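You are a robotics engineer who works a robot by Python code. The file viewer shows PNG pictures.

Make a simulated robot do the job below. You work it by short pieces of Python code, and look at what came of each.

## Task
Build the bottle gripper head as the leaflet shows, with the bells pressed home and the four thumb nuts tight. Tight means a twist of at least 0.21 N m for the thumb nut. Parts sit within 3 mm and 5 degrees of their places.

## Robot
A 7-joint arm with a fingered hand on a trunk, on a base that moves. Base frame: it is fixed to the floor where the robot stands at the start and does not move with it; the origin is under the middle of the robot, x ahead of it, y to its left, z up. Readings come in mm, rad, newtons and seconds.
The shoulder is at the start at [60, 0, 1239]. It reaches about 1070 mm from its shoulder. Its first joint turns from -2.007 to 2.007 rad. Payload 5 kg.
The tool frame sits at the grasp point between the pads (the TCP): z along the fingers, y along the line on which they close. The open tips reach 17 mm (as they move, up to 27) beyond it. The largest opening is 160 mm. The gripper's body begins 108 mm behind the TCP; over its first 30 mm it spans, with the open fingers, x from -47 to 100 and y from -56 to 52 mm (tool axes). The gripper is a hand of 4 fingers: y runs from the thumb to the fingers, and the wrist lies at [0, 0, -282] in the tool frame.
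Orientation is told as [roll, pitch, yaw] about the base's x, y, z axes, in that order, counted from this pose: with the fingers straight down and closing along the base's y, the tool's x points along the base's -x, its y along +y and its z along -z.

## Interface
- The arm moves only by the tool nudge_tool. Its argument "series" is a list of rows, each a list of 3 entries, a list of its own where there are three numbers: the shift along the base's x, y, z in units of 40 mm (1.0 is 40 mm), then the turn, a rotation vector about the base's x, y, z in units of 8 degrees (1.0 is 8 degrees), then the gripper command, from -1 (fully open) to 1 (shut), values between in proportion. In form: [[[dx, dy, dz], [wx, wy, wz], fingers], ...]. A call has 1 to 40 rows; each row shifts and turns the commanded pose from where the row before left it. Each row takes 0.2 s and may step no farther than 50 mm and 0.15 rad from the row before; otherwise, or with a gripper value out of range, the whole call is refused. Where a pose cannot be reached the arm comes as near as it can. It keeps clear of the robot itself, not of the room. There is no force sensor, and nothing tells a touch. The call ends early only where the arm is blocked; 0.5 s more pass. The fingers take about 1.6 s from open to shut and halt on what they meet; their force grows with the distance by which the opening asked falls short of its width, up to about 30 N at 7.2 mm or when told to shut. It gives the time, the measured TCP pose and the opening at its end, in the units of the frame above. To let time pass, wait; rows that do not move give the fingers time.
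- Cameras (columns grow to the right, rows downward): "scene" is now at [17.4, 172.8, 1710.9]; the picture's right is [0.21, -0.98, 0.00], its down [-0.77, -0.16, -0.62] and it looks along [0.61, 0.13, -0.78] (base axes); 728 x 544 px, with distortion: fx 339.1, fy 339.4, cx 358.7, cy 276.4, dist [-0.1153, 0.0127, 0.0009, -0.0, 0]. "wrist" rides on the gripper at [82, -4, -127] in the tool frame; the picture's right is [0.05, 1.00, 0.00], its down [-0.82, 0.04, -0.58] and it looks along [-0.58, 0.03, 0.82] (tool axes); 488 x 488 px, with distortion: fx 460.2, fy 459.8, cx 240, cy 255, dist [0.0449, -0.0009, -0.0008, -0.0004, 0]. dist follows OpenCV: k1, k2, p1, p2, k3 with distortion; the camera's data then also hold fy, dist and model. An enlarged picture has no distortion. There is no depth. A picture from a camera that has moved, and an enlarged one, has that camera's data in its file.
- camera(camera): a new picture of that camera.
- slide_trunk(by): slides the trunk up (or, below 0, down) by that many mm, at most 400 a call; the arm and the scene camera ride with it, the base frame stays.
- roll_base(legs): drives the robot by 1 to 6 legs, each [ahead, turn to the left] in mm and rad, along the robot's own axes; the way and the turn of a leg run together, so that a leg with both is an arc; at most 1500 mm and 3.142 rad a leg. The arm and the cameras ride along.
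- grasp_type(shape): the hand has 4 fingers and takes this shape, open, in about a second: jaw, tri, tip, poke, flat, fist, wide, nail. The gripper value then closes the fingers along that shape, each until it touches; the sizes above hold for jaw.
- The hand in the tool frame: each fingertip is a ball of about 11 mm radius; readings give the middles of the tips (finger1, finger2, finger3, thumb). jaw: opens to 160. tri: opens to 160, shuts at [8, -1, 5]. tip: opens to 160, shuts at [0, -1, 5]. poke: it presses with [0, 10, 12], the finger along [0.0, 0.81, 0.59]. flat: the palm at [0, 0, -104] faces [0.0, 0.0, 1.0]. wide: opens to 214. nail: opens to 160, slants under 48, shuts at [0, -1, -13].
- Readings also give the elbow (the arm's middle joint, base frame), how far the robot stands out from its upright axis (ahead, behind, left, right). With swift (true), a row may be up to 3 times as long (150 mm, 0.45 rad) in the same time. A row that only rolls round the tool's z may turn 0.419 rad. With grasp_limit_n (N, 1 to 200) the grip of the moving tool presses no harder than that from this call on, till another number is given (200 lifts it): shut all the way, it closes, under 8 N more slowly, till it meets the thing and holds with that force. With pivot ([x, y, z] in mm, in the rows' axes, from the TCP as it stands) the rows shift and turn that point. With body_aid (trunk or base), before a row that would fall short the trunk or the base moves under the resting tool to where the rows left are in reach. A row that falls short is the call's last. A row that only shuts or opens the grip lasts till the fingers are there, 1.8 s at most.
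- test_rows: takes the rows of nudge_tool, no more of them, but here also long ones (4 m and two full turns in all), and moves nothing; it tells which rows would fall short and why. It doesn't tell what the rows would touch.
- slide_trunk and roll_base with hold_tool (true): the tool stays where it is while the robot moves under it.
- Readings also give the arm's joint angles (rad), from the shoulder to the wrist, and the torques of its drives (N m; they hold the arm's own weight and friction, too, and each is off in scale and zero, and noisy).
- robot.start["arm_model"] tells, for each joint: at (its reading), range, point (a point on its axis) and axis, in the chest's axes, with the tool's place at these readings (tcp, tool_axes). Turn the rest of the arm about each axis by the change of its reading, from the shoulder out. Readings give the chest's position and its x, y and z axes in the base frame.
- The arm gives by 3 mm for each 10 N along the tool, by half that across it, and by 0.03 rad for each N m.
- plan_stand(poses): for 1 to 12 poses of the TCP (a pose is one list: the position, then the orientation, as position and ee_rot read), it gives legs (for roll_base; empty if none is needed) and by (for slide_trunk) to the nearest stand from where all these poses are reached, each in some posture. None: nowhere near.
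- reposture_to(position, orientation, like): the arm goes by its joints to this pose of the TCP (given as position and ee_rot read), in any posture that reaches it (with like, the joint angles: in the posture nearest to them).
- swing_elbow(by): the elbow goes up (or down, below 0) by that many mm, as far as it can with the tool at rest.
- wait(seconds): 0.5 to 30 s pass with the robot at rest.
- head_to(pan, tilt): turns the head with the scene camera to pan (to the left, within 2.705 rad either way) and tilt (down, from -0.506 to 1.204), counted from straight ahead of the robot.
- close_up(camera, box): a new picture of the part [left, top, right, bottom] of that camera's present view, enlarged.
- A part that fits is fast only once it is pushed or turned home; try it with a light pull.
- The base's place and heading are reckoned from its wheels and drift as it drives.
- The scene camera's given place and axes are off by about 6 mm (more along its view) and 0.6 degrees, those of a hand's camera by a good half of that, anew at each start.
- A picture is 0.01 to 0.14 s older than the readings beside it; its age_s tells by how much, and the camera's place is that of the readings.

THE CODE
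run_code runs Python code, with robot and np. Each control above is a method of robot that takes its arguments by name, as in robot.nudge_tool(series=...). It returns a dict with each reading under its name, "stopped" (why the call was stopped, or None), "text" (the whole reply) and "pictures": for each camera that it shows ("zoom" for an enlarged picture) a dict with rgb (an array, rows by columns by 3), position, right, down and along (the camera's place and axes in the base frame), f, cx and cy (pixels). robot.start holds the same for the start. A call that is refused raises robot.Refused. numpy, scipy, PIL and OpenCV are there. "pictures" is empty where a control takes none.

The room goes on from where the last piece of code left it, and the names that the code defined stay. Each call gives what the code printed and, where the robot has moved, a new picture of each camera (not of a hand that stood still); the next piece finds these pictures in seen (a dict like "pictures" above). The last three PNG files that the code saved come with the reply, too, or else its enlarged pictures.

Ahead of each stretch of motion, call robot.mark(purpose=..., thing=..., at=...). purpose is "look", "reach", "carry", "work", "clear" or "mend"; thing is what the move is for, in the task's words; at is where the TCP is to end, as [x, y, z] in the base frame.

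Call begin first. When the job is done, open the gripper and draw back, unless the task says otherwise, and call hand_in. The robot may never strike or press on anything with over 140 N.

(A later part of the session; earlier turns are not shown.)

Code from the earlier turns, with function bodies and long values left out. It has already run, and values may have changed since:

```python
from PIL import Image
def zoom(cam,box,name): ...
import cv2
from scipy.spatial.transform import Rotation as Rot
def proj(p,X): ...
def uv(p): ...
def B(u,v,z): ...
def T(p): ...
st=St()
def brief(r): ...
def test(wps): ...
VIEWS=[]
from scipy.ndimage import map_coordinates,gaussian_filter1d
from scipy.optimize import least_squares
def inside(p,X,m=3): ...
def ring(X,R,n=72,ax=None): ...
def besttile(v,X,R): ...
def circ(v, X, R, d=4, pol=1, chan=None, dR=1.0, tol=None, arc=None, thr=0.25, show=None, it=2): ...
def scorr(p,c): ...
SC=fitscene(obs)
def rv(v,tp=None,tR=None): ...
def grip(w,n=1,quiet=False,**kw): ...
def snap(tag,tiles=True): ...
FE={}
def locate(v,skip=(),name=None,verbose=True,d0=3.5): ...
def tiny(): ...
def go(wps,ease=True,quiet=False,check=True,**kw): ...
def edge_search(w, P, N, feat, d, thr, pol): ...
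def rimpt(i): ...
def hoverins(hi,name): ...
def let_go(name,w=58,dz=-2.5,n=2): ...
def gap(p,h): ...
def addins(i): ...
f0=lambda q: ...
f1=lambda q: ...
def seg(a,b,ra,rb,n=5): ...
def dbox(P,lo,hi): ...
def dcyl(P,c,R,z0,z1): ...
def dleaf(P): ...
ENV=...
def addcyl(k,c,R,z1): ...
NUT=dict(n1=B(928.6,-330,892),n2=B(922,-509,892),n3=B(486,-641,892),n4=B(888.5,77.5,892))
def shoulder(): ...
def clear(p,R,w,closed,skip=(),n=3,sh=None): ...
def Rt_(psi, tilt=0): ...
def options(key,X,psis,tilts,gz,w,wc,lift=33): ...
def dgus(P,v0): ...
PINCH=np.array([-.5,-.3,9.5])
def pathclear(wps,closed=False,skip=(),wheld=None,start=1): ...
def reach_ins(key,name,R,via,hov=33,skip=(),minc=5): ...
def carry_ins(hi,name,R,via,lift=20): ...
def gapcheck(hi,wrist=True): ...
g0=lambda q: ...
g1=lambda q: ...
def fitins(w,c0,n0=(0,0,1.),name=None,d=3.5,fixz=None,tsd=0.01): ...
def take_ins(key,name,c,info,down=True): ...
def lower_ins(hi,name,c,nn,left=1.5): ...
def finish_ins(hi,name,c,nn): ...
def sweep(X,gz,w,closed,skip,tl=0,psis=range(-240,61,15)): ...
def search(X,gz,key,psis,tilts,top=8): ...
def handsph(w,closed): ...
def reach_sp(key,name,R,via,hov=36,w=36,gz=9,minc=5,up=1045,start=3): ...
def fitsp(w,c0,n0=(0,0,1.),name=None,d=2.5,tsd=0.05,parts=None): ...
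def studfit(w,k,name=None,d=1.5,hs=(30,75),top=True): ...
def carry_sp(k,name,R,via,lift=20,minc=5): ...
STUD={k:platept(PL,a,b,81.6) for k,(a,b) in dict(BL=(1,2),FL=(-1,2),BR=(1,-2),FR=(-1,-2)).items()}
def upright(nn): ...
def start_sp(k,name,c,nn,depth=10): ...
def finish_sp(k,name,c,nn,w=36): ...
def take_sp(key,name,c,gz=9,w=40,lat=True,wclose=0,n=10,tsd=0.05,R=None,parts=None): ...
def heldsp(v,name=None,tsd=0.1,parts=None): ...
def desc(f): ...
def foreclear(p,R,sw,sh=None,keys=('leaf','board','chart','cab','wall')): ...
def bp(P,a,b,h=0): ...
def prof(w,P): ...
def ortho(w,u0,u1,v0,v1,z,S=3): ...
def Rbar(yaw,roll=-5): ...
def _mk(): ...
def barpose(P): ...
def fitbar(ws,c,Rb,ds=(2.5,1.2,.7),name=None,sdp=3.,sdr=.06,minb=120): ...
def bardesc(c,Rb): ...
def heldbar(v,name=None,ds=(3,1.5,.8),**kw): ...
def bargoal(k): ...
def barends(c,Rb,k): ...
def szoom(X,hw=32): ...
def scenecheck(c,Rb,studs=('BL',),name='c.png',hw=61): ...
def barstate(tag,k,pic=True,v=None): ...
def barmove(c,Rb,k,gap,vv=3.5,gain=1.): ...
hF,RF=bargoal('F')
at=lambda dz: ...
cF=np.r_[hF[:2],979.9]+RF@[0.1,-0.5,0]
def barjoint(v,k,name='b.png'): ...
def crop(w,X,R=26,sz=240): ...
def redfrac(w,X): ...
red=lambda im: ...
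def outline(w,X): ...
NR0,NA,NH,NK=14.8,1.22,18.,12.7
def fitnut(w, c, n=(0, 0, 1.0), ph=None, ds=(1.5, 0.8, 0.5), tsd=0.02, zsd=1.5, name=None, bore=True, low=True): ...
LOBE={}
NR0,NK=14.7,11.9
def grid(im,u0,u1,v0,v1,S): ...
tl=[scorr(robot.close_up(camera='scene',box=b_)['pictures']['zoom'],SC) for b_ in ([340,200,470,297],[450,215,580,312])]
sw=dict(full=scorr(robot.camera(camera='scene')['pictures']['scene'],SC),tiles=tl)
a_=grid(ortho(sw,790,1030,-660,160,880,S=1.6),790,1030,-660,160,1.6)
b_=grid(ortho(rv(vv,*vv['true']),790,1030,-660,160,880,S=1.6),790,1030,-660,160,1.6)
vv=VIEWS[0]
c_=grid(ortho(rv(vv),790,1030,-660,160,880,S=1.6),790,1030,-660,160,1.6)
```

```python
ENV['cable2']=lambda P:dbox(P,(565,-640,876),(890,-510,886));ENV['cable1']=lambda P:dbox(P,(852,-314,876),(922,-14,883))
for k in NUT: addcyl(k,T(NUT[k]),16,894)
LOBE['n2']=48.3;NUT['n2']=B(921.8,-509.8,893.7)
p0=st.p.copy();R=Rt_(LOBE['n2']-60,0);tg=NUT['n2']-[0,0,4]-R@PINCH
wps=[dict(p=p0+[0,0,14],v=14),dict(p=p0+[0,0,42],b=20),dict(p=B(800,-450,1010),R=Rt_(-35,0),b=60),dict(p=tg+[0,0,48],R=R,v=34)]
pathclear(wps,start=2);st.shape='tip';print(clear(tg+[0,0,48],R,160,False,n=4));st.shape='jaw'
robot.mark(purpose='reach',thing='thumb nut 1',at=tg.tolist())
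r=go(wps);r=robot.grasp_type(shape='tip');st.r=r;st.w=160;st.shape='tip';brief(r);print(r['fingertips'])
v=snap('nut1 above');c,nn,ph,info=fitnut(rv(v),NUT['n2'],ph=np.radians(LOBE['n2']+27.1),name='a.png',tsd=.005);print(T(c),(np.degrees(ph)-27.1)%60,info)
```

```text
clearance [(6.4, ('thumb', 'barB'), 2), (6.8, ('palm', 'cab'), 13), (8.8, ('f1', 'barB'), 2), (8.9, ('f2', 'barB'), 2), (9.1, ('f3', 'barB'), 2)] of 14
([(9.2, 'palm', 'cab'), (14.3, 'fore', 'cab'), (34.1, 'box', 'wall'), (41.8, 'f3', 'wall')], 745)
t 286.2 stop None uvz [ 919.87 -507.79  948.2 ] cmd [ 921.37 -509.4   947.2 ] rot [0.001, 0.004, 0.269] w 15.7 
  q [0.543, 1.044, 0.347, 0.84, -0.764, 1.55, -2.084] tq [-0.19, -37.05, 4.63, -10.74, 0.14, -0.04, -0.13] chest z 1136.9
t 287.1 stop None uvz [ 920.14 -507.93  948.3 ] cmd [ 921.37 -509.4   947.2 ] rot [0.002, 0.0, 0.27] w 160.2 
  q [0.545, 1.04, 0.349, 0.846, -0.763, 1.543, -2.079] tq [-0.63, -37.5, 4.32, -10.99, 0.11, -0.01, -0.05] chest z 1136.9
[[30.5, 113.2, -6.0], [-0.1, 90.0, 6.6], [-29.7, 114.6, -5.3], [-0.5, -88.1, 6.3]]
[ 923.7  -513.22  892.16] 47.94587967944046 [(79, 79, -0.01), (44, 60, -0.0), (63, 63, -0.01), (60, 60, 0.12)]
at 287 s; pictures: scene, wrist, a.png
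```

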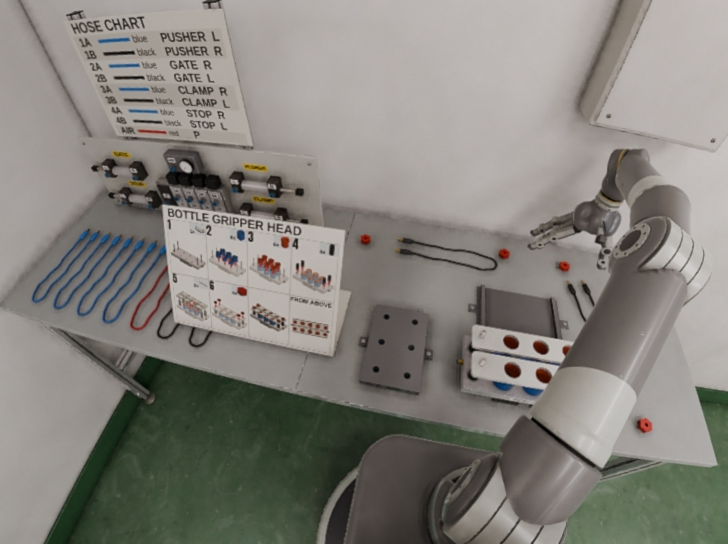

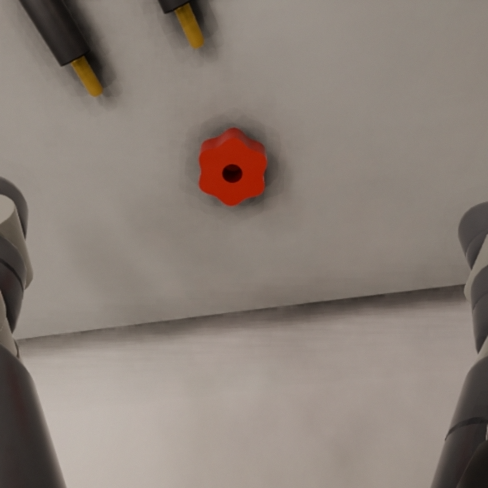

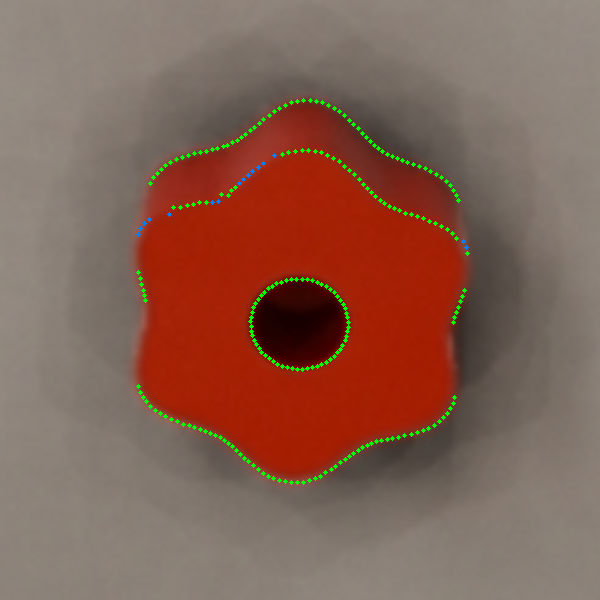

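```python
def nutR(ph,near,roll=0):
    lob=(np.degrees(ph)-27.1)%60;psi=lob+60*np.round((near-lob)/60);return Rt_(psi,0),psi
R,psi=nutR(ph,-11);tg=c-[0,0,4]-R@PINCH;print(psi)
r=go([dict(p=tg+[0,0,24],R=R,w=40,v=12,b=4),dict(p=tg+[0,0,7],w=38,v=12),dict(p=tg+[0,0,.5],v=6)],ease=False)
v=snap('nut1 open');c,nn,ph,info=fitnut(rv(v),c,ph=ph,name='a.png',tsd=.005);print(T(c),(np.degrees(ph)-27.1)%60,info,'off pinch',st.R.T@(c-[0,0,4]-st.p)-PINCH,r['fingertips'])
```

```text
-12.05412032055954
t 289.2 stop None uvz [ 923.1 -511.8  899.2] cmd [ 923.27 -512.82  898.16] rot [0.001, 0.002, 0.257] w 60.3 
  q [0.546, 1.107, 0.344, 0.848, -0.745, 1.461, -2.035] tq [-0.26, -37.07, 4.51, -10.01, 0.0, -0.17, -0.11] chest z 1136.9
[ 922.75 -513.33  892.47] 48.13050439106302 [(79, 79, -0.01), (57, 62, -0.01), (62, 62, -0.0), (60, 60, 0.13)] off pinch [ 0.9  -0.3   0.19] [[29.6, 125.7, -14.4], [0.0, 32.8, 7.0], [-29.6, 124.3, -14.8], [-0.5, -50.5, 3.8]]
at 289 s; pictures: scene, wrist, a.png
```

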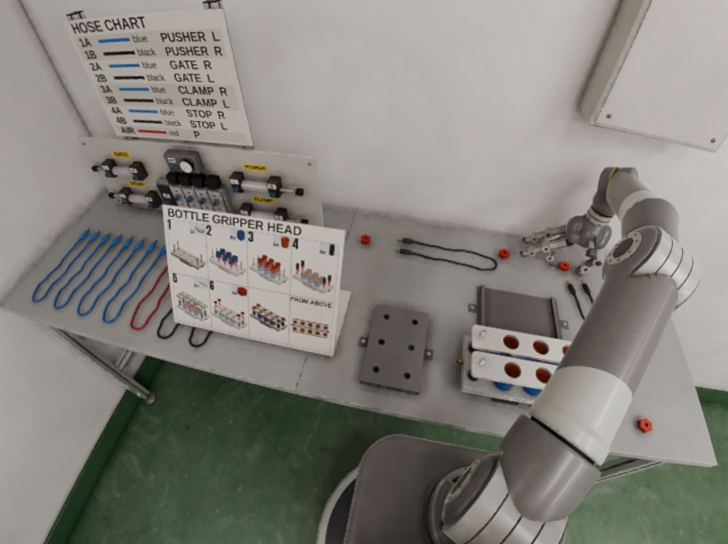

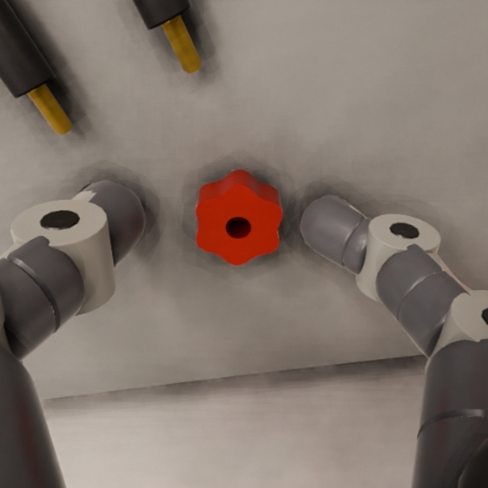

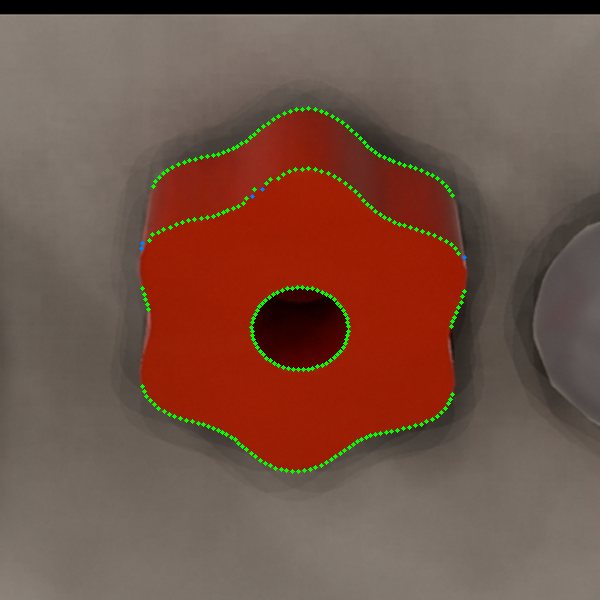

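```python
r2=robot.camera(camera='wrist');print({k:x for k,x in r2.items() if k not in('pictures',)})
zz=zoom('scene',[540,235,610,290],'b.png')
z2=zoom('wrist',[20,120,220,320],'c.png')
```

```text
{'stopped': None, 'text': 'taken', 'taken': ''}
at 289 s; pictures: b.png, c.png
```

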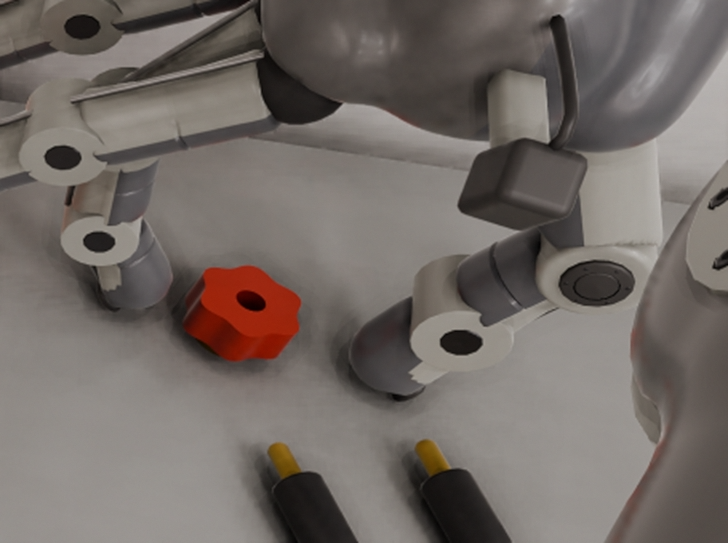

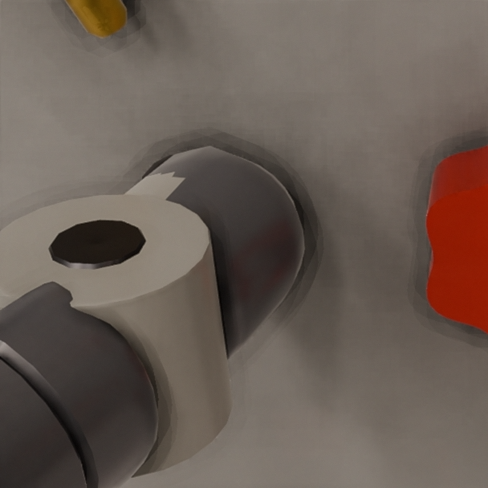

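```python
robot.mark(purpose='mend',thing='thumb nut 1',at=(st.p+[0,0,5]).tolist())
r=go([dict(p=st.p+[0,0,5],w=36,v=2.5)],ease=False);print(r['fingertips'])
v=snap('nut1 open2');c,nn,ph,info=fitnut(rv(v),c,ph=ph,name='a.png',tsd=.005);print(T(c),(np.degrees(ph)-27.1)%60,info,'off pinch',st.R.T@(c-[0,0,4]-st.p)-PINCH)
zz=zoom('scene',[540,235,610,290],'b.png')
```

```text
t 290.3 stop None uvz [ 923.9  -511.76  903.1 ] cmd [ 923.27 -512.82  903.16] rot [0.0, 0.002, 0.259] w 33.1 
  q [0.545, 1.101, 0.344, 0.845, -0.747, 1.468, -2.04] tq [-0.5, -37.84, 4.25, -10.92, 0.1, 0.03, -0.09] chest z 1136.9
[[30.2, 109.8, -5.1], [0.4, 20.1, 4.9], [-30.1, 110.4, -3.2], [0.2, -32.9, 3.8]]
[ 921.17 -517.59  896.21] 48.55881343848399 [(79, 79, -0.01), (39, 44, -0.0), (62, 62, -0.01), (56, 60, 0.13)] off pinch [ 1.56 -4.8   1.45]
at 290 s; pictures: scene, wrist, a.png, b.png
```

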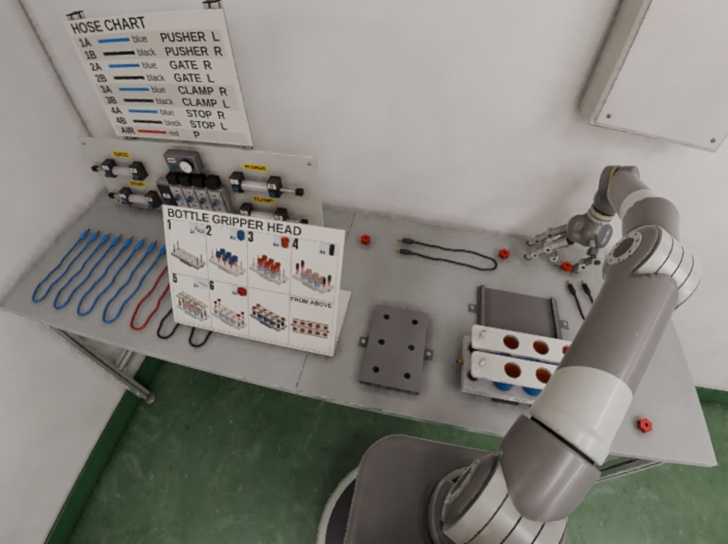

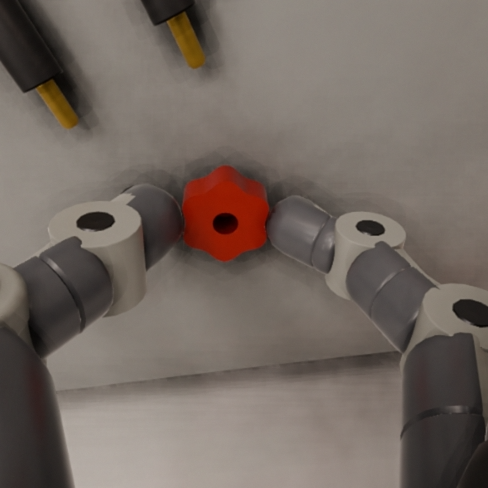

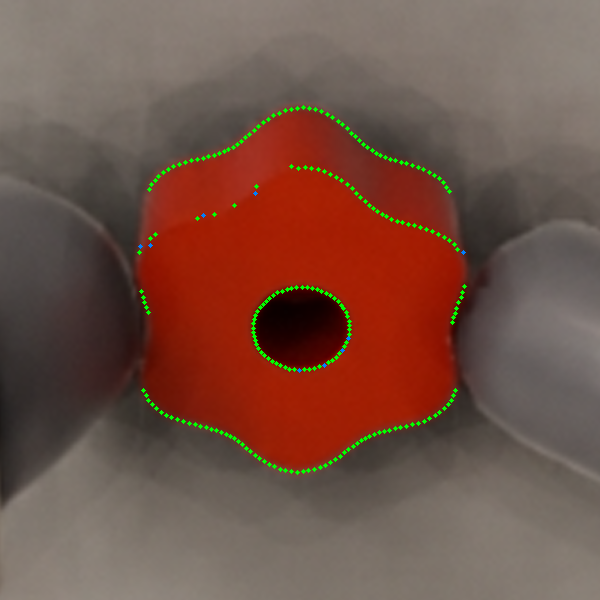

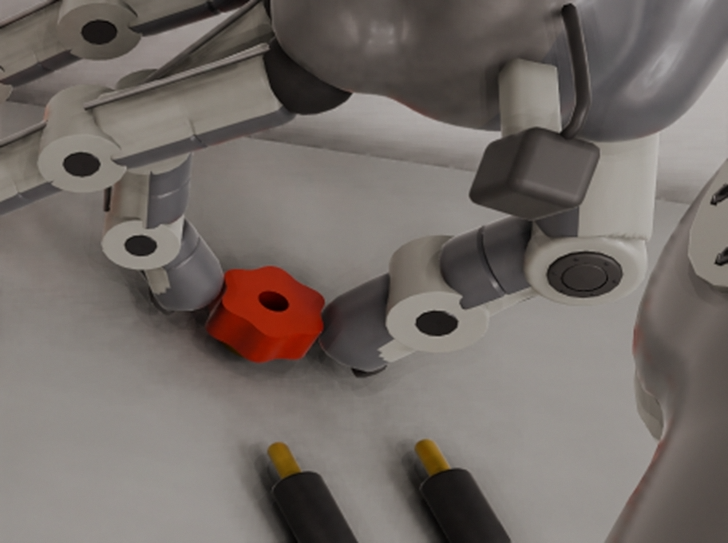

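```python
robot.mark(purpose='reach',thing='thumb nut 1',at=st.p.tolist())
r=grip(18,grasp_limit_n=8);ENV.pop('n2');print(r['fingertips'])
v=snap('nut1 held');c,nn,ph,info=fitnut(rv(v),c,ph=ph,name='a.png',tsd=.2,zsd=5,ds=(2,1,.6,.5));print(T(c),np.degrees(uv(nn)),(np.degrees(ph)-27.1)%60,info,'in tool',st.R.T@(c-st.p),np.degrees(st.R.T@nn))
zz=zoom('scene',[540,235,610,290],'b.png')
```

```text
t 291.4 stop None uvz [ 923.86 -511.63  903.2 ] cmd [ 923.27 -512.82  903.16] rot [0.0, 0.002, 0.259] w 28.8 
  q [0.545, 1.101, 0.344, 0.845, -0.747, 1.47, -2.04] tq [-0.47, -37.43, 4.44, -10.9, 0.12, 0.01, -0.09] chest z 1136.9
  tips [0.5, 17.5, 4.7] [0.2, -31.1, 4.5]
[[30.3, 111.7, -4.9], [0.5, 17.5, 4.7], [-29.7, 110.3, -4.8], [0.2, -31.1, 4.5]]
[ 920.24 -518.11  893.45] [-0.66 -1.07] 48.40131948275069 [(74, 77, -0.01), (43, 60, -0.01), (62, 62, -0.0), (60, 60, 0.13)] in tool [ 1.86 -5.81  9.71] [  0.42  -1.18 -57.28]
at 291 s; pictures: scene, wrist, a.png, b.png
```

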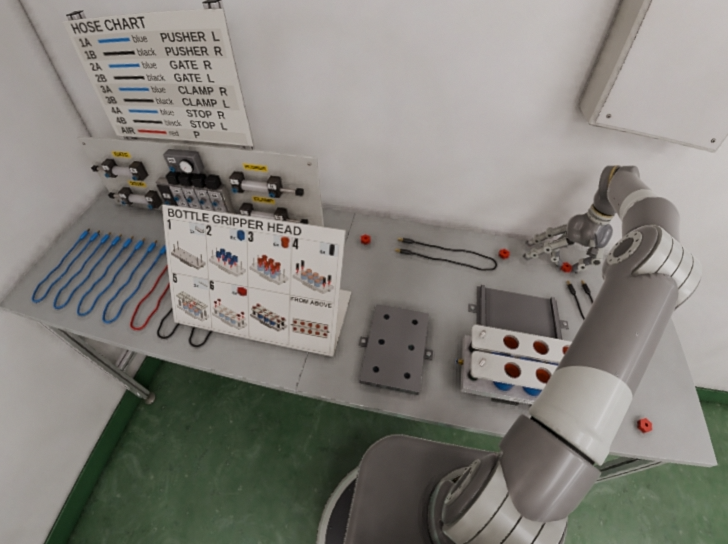

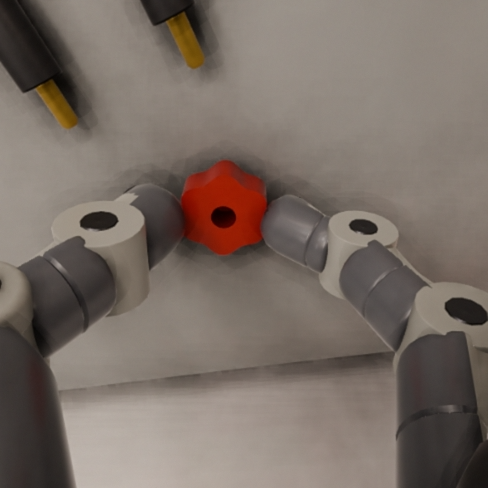

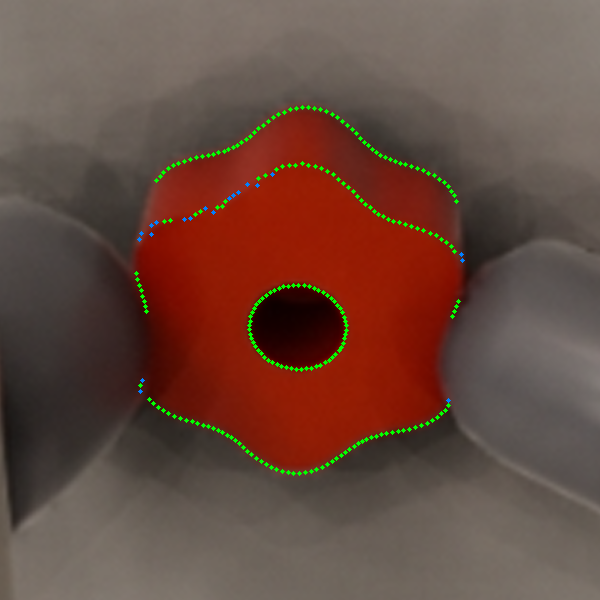

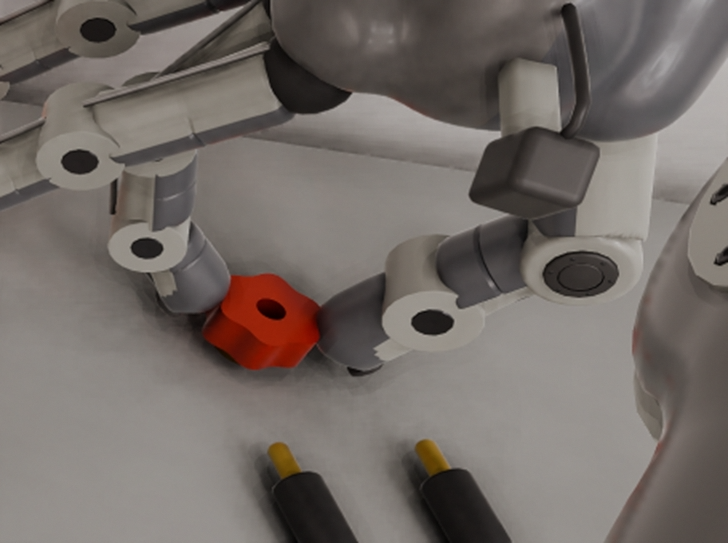

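```python
zs_=scorr(robot.close_up(camera='scene',box=[535,228,605,285])['pictures']['zoom'],SC)
q=circ(zs_,c,4.2,d=5,pol=1,dR=.5,chan=[1,0,0]);print(T(q['X']),T(c),q['R'])
o=np.array(zs_['position']);d=(q['X']-o)/np.linalg.norm(q['X']-o);offv=(c-q['X'])-d*((c-q['X'])@d)   # cmd frame minus scene frame, across the ray
S=10;yy,zz_=np.meshgrid(np.arange(70,-80,-1/S),np.arange(-30,35,1/S));P=st.p-offv+np.c_[0*yy.ravel(),yy.ravel(),zz_.ravel()]@st.R.T;u=proj(zs_,P)
I=np.stack([map_coordinates(zs_['rgb'][...,c_].astype(float),[u[:,1],u[:,0]],order=1) for c_ in range(3)],1).reshape(*yy.shape,3);I=np.ascontiguousarray(np.clip(I**.75*4.4,0,255).astype(np.uint8))
for z_ in range(-30,35,10): cv2.line(I,(0,(z_+30)*S),(I.shape[1],(z_+30)*S),(0,170,170));cv2.putText(I,str(z_),(2,(z_+30)*S-2),0,.5,(255,255,0))
for y_ in range(-70,71,10): cv2.line(I,((70-y_)*S,0),((70-y_)*S,I.shape[0]),(0,170,170));cv2.putText(I,str(y_),((70-y_)*S+2,14),0,.5,(255,255,0))
Image.fromarray(I).save('a.png');print(st.R.T@d)
```

```text
[ 919.39 -515.78  893.45] [ 920.24 -518.11  893.45] 4.278729486453775
[-0.72 -0.26  0.64]
at 291 s; pictures: a.png
```

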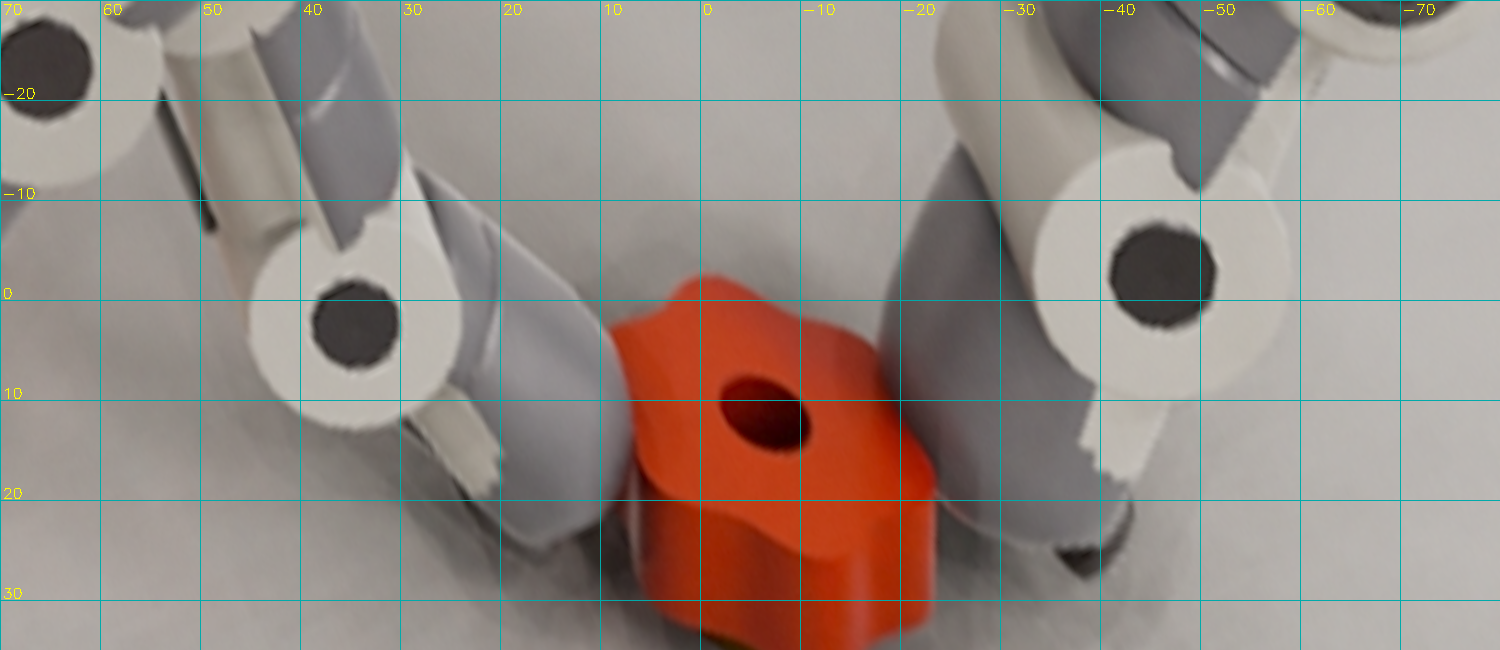

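```python
robot.mark(purpose='mend',thing='thumb nut 1',at=(st.p+[0,0,-5]).tolist())
r=grip(39);print(r['fingertips'])
v=snap('nut1 open3');c,nn,ph,info=fitnut(rv(v),c-[0,0,1],ph=ph,tsd=.005,zsd=3);t=st.R.T@(c-st.p);print(T(c),(np.degrees(ph)-27.1)%60,info,t)
R,psi=nutR(ph,-11);tg=c-R@[-.3,0,5.2]
r=go([dict(p=tg+[0,0,3],R=R,v=5),dict(p=tg,v=3)],ease=False)
v=snap('nut1 open4');c,nn,ph,info=fitnut(rv(v),c,ph=ph,name='a.png',tsd=.005,zsd=3);t=st.R.T@(c-st.p);print(T(c),(np.degrees(ph)-27.1)%60,info,t,r['fingertips'])
```

```text
t 292.7 stop None uvz [ 923.86 -511.63  903.3 ] cmd [ 923.27 -512.82  903.16] rot [0.0, 0.002, 0.259] w 40.5 
  q [0.545, 1.101, 0.344, 0.845, -0.747, 1.47, -2.04] tq [-0.58, -37.47, 4.5, -10.73, 0.17, 0.01, -0.13] chest z 1136.9
  tips [-0.3, 28.9, 5.6] [0.1, -33.6, 4.9]
[[29.5, 122.1, -12.3], [-0.3, 28.9, 5.6], [-29.9, 122.1, -12.7], [0.1, -33.6, 4.9]]
[ 920.35 -517.22  893.29] 48.375361169058245 [(79, 79, -0.01), (38, 49, -0.0), (63, 63, -0.01), (60, 60, 0.13)] [ 1.94 -4.92  9.87]
t 293.7 stop None uvz [ 920.24 -516.29  899.3 ] cmd [ 920.06 -517.16  898.49] rot [0.001, 0.002, 0.27] w 40.5 
  q [0.555, 1.101, 0.346, 0.859, -0.744, 1.452, -2.047] tq [-0.6, -36.36, 4.39, -10.13, 0.37, 0.17, -0.09] chest z 1136.9
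[ 920.15 -517.51  893.16] 48.09388600482671 [(78, 78, -0.01), (51, 61, 0.0), (62, 62, -0.01), (60, 60, 0.13)] [-0.16 -0.32  5.34] [[29.7, 125.1, -15.1], [-0.3, 28.9, 5.6], [-29.4, 125.1, -14.2], [0.0, -32.6, 4.2]]
at 294 s; pictures: scene, wrist, a.png
```

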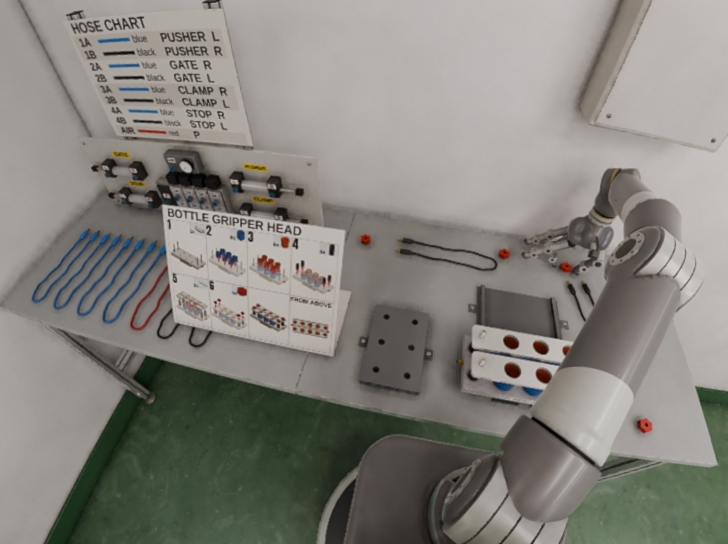

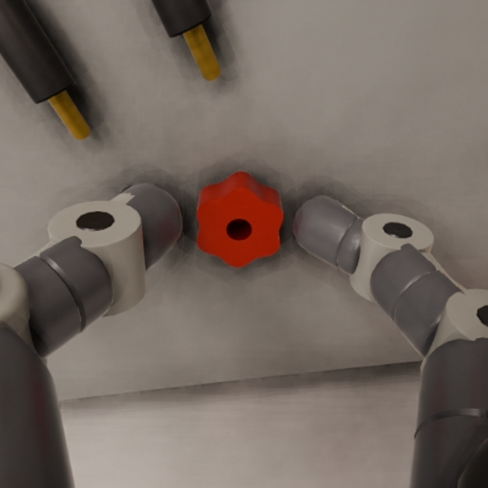

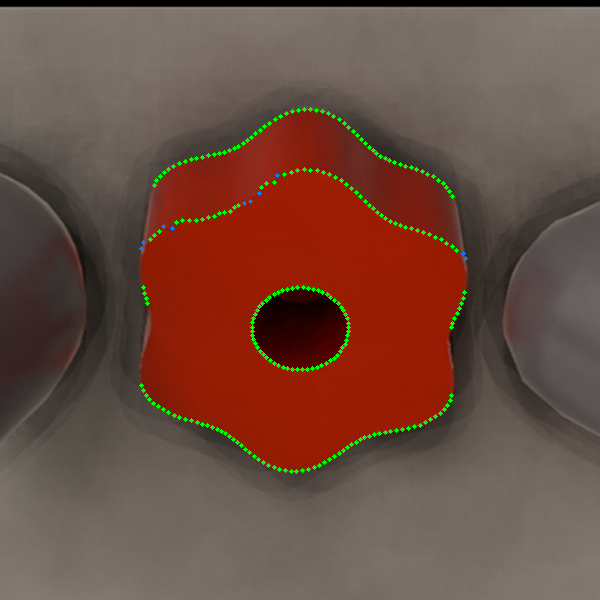

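```python
robot.mark(purpose='reach',thing='thumb nut 1',at=st.p.tolist())
r=grip(18,grasp_limit_n=8);print(r['fingertips'])
v=snap('nut1 held');c,nn,ph,info=fitnut(rv(v),c,ph=ph,name='a.png',tsd=.2,zsd=5,ds=(2,1,.6,.5));print(T(c),np.degrees(uv(nn)),(np.degrees(ph)-27.1)%60,info,'in tool',st.R.T@(c-st.p),np.degrees(st.R.T@nn))
```

```text
t 294.8 stop None uvz [ 920.29 -515.75  898.7 ] cmd [ 920.06 -517.16  898.49] rot [0.001, 0.002, 0.27] w 30.0 
  q [0.555, 1.1, 0.344, 0.862, -0.744, 1.45, -2.046] tq [-0.75, -37.06, 4.55, -10.43, 0.19, 0.03, -0.11] chest z 1136.9
  tips [-0.3, 22.5, 5.5] [0.4, -26.6, 3.2]
[[30.1, 109.9, -3.6], [-0.3, 22.5, 5.5], [-29.8, 108.8, -3.7], [0.4, -26.6, 3.2]]
[ 920.66 -518.52  893.36] [-0.01  0.32] 47.90817907070461 [(78, 78, -0.01), (46, 52, -0.01), (62, 62, -0.0), (60, 60, 0.13)] in tool [-0.86 -1.21  5.13] [  0.07   0.31 -57.29]
at 295 s; pictures: scene, wrist, a.png
```

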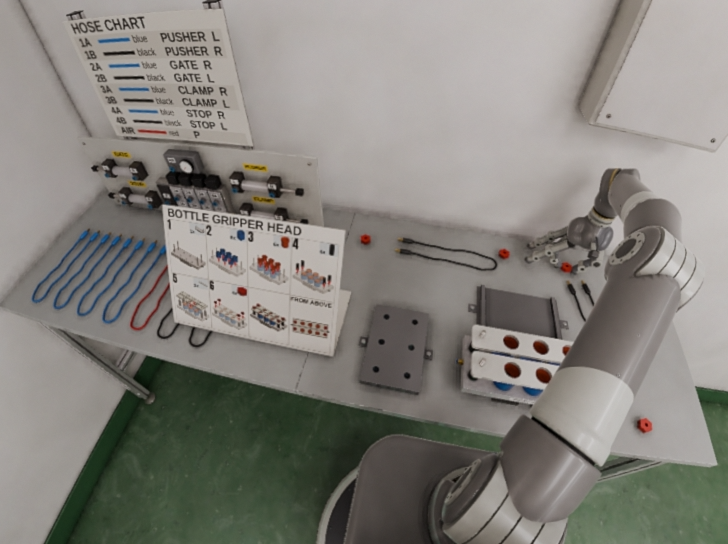

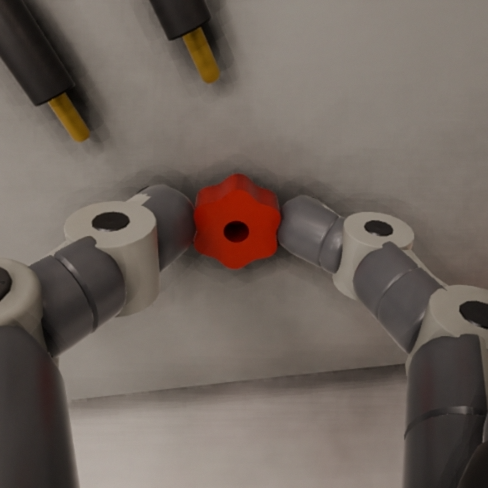

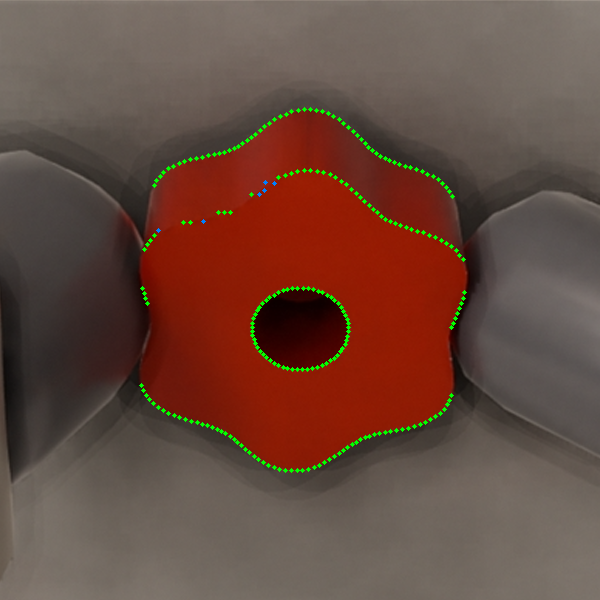

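```python
st.t=st.R.T@(c-st.p);st.n=st.R.T@nn;st.ph=0
hB,RB=bargoal('B');qs=[];dB=[]
for b_ in (64,0):
    X=np.r_[hB[:2],979.9]+RB@[0,b_,0];z=szoom(X,61);q=circ(z,X,17.57,d=2.5,pol=1,dR=.4,chan=[0,.5,.5]);print(b_,np.round(RB.T@(q['X']-X),2),round(q['R'],2),round(q['frac'],2));dB.append(RB.T@(q['X']-X))
BARS={'F':(cF,RF@Rot.from_rotvec([0,0,-.0015]).as_matrix()),'B':(np.r_[hB[:2],979.9]+RB@np.mean(dB,0),RB)}
def barFE():
    for k in list(FE):
        if k[:2] in ('hF','hB','eF','eB','bo'): FE.pop(k)
    for k,(c_,R_) in BARS.items():
        for b_ in (64,0,-64): FE['h%s%d'%(k,b_)]=('c',c_+R_@[0,b_,0],17.57,1,[0,.5,.5])
        P=lambda a,b:c_+R_@[a,b,0]
        FE['e%sb'%k]=('l',P(27.1,-137),P(27.1,137),1);FE['e%sf'%k]=('l',P(-27.1,137),P(-27.1,-137),1)
        FE['e%sl'%k]=('l',P(19,146.1),P(-19,146.1),1);FE['e%sr'%k]=('l',P(-19,-146.1),P(19,-146.1),1)
barFE()
def azim(X): return np.degrees(np.arctan2(*(T(X)-T(shoulder()))[[1,0]]))
k='BR';h=STUD[k];psi=azim(h)+50;R=Rt_(psi,0);p0=st.p.copy();at=lambda g:h+[0,0,NH+g]-R@st.t
wps=[dict(p=p0+[0,0,.3],w=0,v=.3),dict(p=p0+[0,0,8],v=6),dict(p=p0+[0,0,28],v=16,b=10),dict(p=B(800,-505,1010),b=50),dict(p=at(48)+B(50,0,0),R=R,b=30),dict(p=at(27),v=22)]
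pathclear(wps,closed=True,wheld=27);test(wps+[dict(p=at(-23))]);print(psi)
robot.mark(purpose='carry',thing='thumb nut 1',at=at(0).tolist())
r=go(wps,ease=False,grasp_limit_n=10);print(r['fingertips'])
def heldnut(v,name=None,tsd=.2,ds=(2,1,.6,.5)):
    tp,tR=v.get('true',v['cmd']);e=tR@[np.cos(st.ph),np.sin(st.ph),0]
    c,nn,ph,info=fitnut(rv(v,tp,tR),tp+tR@st.t,tR@st.n,ph=np.arctan2(e[1],e[0]),name=name,tsd=tsd,zsd=5,ds=ds);st.t=tR.T@(c-tp);st.n=tR.T@nn;e=tR.T@[np.cos(ph),np.sin(ph),0];st.ph=np.arctan2(e[1],e[0])
    print('nut in tool',st.t,'tilt in tool',np.round(np.degrees(st.n[:2]),1),'phase',round(np.degrees(st.ph),1),'tilt uv',np.round(np.degrees(uv(nn)),1),info);return c,nn
v=snap('nut1 hover');locate(v,name='a.png');c,nn=heldnut(v,'b.png');print('top',T(c)-T(h),'foot',T(c-NH*nn)-T(h))
```

```text
64 [-0.14 -0.05  0.  ] 17.58 0.92
0 [-0.03 -0.11  0.  ] 17.58 0.92
clearance [(0.6, ('f2', 'table'), 1), (2.6, ('f1', 'table'), 1), (2.6, ('f3', 'table'), 1), (3.6, ('thumb', 'table'), 1), (21.6, ('palm', 'cab'), 5)] of 15
16 rows
every row is in reach
fingertips at the last pose, as now bent (base frame): [[647.0, -109.0, 1005.0], [725.0, -157.0, 997.0], [694.0, -72.0, 1005.0], [757.0, -196.0, 999.0]]
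12.462082890552885
t 298.1 stop None uvz [ 579.57 -493.16 1051.  ] cmd [ 579.5  -493.99 1052.4 ] rot [0.001, 0.003, 0.689] w 28.6 
  q [1.159, 0.129, 0.518, 2.044, -0.393, 1.161, -2.688] tq [-0.7, -15.86, 1.12, -10.39, -0.01, 0.08, -0.06] chest z 1138.4
[[29.3, 95.1, 4.4], [0.4, 23.4, 5.4], [-29.7, 94.1, 5.0], [0.4, -25.9, 3.5]]
loc {'right': (40, np.float64(0.04)), 'stFR': (55, np.float64(0.12)), 'hF-64': (60, np.float64(0.07)), 'eFb': (57, np.float64(0.15)), 'hB0': (35, np.float64(0.08)), 'hB-64': (53, np.float64(0.08)), 'eBb': (25, np.float64(0.05)), 'eBf': (60, np.float64(0.08)), 'eBr': (20, np.float64(0.07))} 
  true-cmd [-1.06 -0.36 -1.17] [ 2.52 -0.68 -1.05] true-prior [-0.5  -1.26 -0.38  2.39 -2.08 -0.83] sd [0.1  0.06 0.11 0.75 1.4  0.48]
nut in tool [-1.13 -0.76  5.55] tilt in tool [0.9 0.6] phase 0.9 tilt uv [-1.1  0.3] [(78, 78, -0.01), (20, 22, 0.06), (62, 62, -0.02), (45, 60, 0.14)]
top [-0.89  0.14 43.41] foot [-0.54  0.04 25.42]
at 298 s; pictures: scene, wrist, a.png, b.png
```

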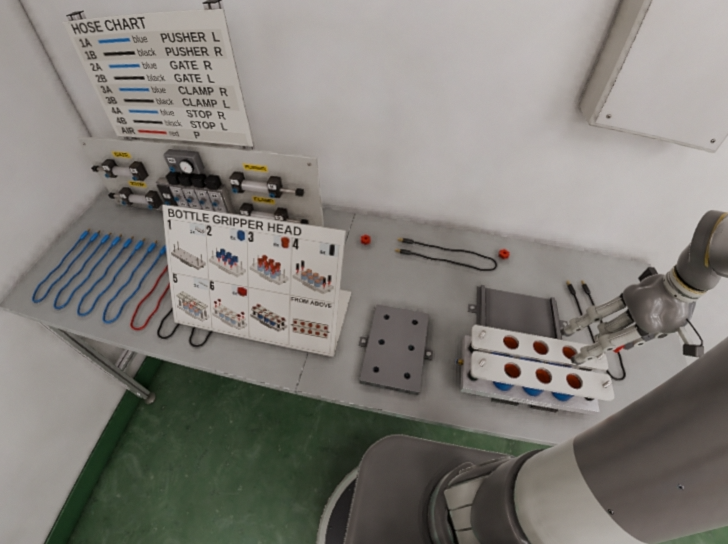

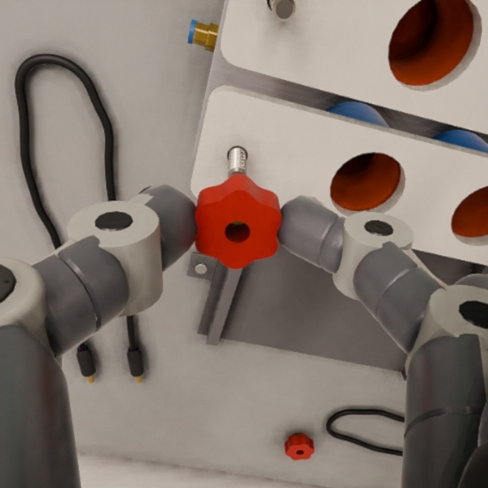

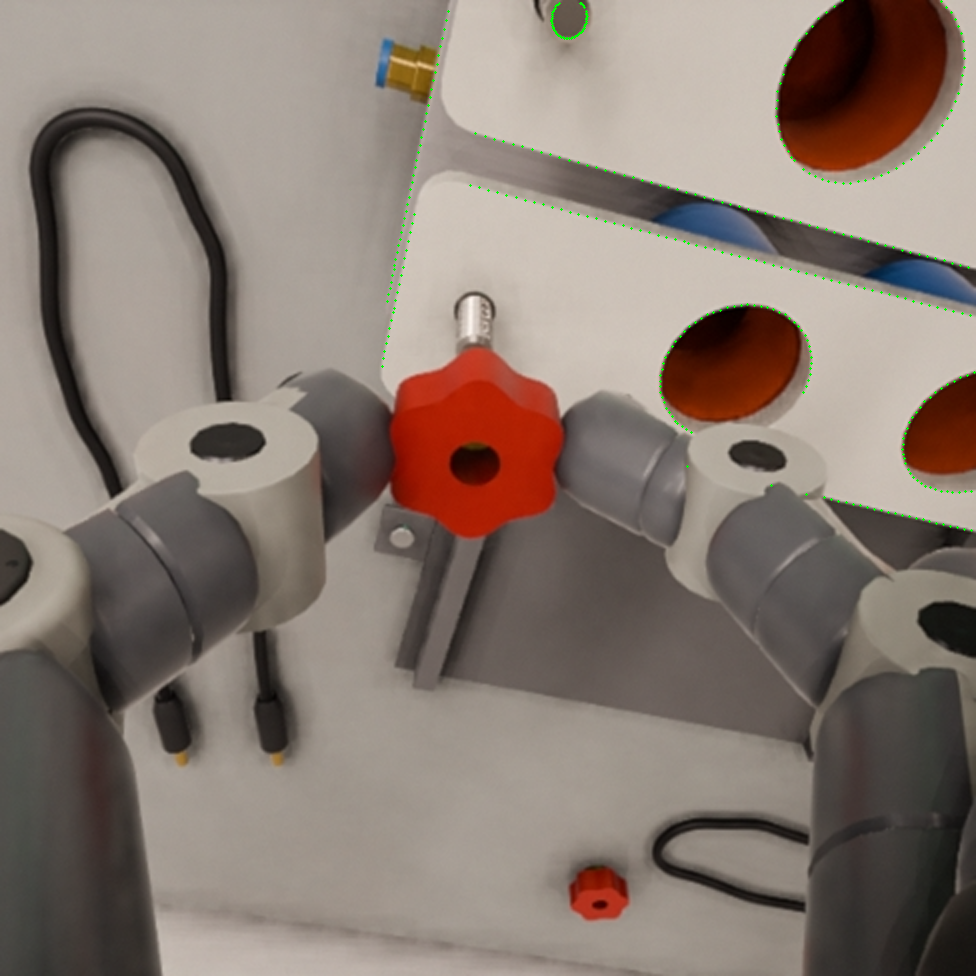

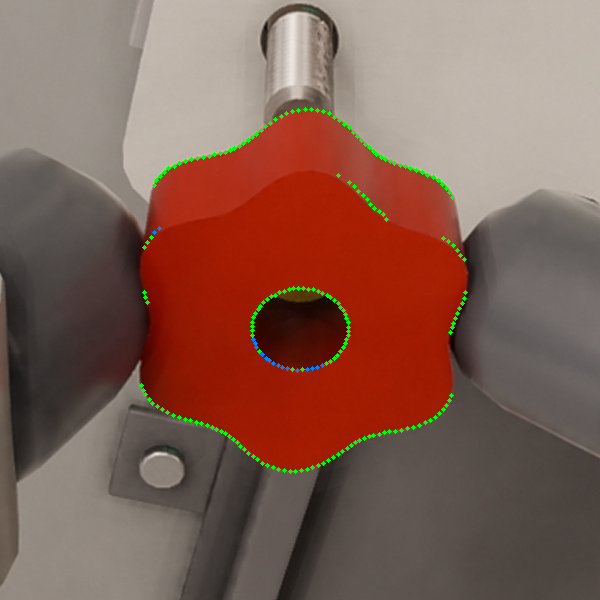

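```python
def studside(v,k,z0=4,z1=20):
    w=rv(v,*v['true']);h=STUD[k];o=np.array(w['full']['position']);e1=(o-h)*[1,1,0];dist=np.linalg.norm(e1);e1/=dist;e2=np.cross([0,0,1.],e1);out=[]
    for s in (1,-1):
        a0=np.arccos(4/dist);N=np.cos(a0)*e1+s*np.sin(a0)*e2;hs=np.arange(z0,z1,.5);P=h-np.outer(hs,[0,0,1.])+4*N
        i,D=edge_search(w,P,np.tile(N,(len(hs),1)),lambda im:im.mean(2),1.5,1.,0);kk=np.cross(D,[0,0,1.]);out.append(np.round(np.median(np.abs(kk@(h-o))/np.linalg.norm(kk,axis=1)),2))
    return out
print(studside(v,'BR',5,16))
e=h-(c-NH*nn);g=-e[2];e[2]=0;p0=st.p.copy()
r=go([dict(p=p0+e+[0,0,-g+6],v=10),dict(p=p0+e+[0,0,-g+2],v=4)],ease=False)
v=snap('nut1 near');locate(v,name='a.png');c,nn=heldnut(v,'b.png');print('top',T(c)-T(h),'foot',T(c-NH*nn)-T(h))
zz=zoom('scene',[570,325,650,385],'c.png')
```

```text
[np.float64(2.92), np.float64(3.11)]
t 299.1 stop None uvz [ 579.92 -494.46 1028.  ] cmd [ 580.04 -494.03 1028.98] rot [0.001, 0.005, 0.689] w 28.6 
  q [1.145, 0.166, 0.511, 2.07, -0.398, 1.094, -2.644] tq [-0.71, -16.9, 1.74, -10.28, 0.05, 0.0, -0.15] chest z 1138.4
loc {'right': (41, np.float64(0.05)), 'stFR': (65, np.float64(0.11)), 'hF-64': (35, np.float64(0.05)), 'eFb': (51, np.float64(0.15)), 'hB-64': (43, np.float64(0.06)), 'eBf': (54, np.float64(0.11)), 'eBr': (17, np.float64(0.03))} 
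  true-cmd [-1.2  -0.44 -0.97] [ 1.94  1.91 -1.89] true-prior [-0.72 -0.73  0.01  3.27 -0.76 -1.22] sd [0.08 0.07 0.13 0.99 1.69 0.62]
nut in tool [-1.13 -0.77  5.57] tilt in tool [1.  0.5] phase 1.0 tilt uv [-1.   0.2] [(77, 77, -0.01), (21, 22, 0.05), (62, 62, -0.01), (44, 60, 0.14)]
top [-0.49  0.02 20.17] foot [-0.18 -0.02  2.17]
at 299 s; pictures: scene, wrist, a.png, b.png, c.png
```

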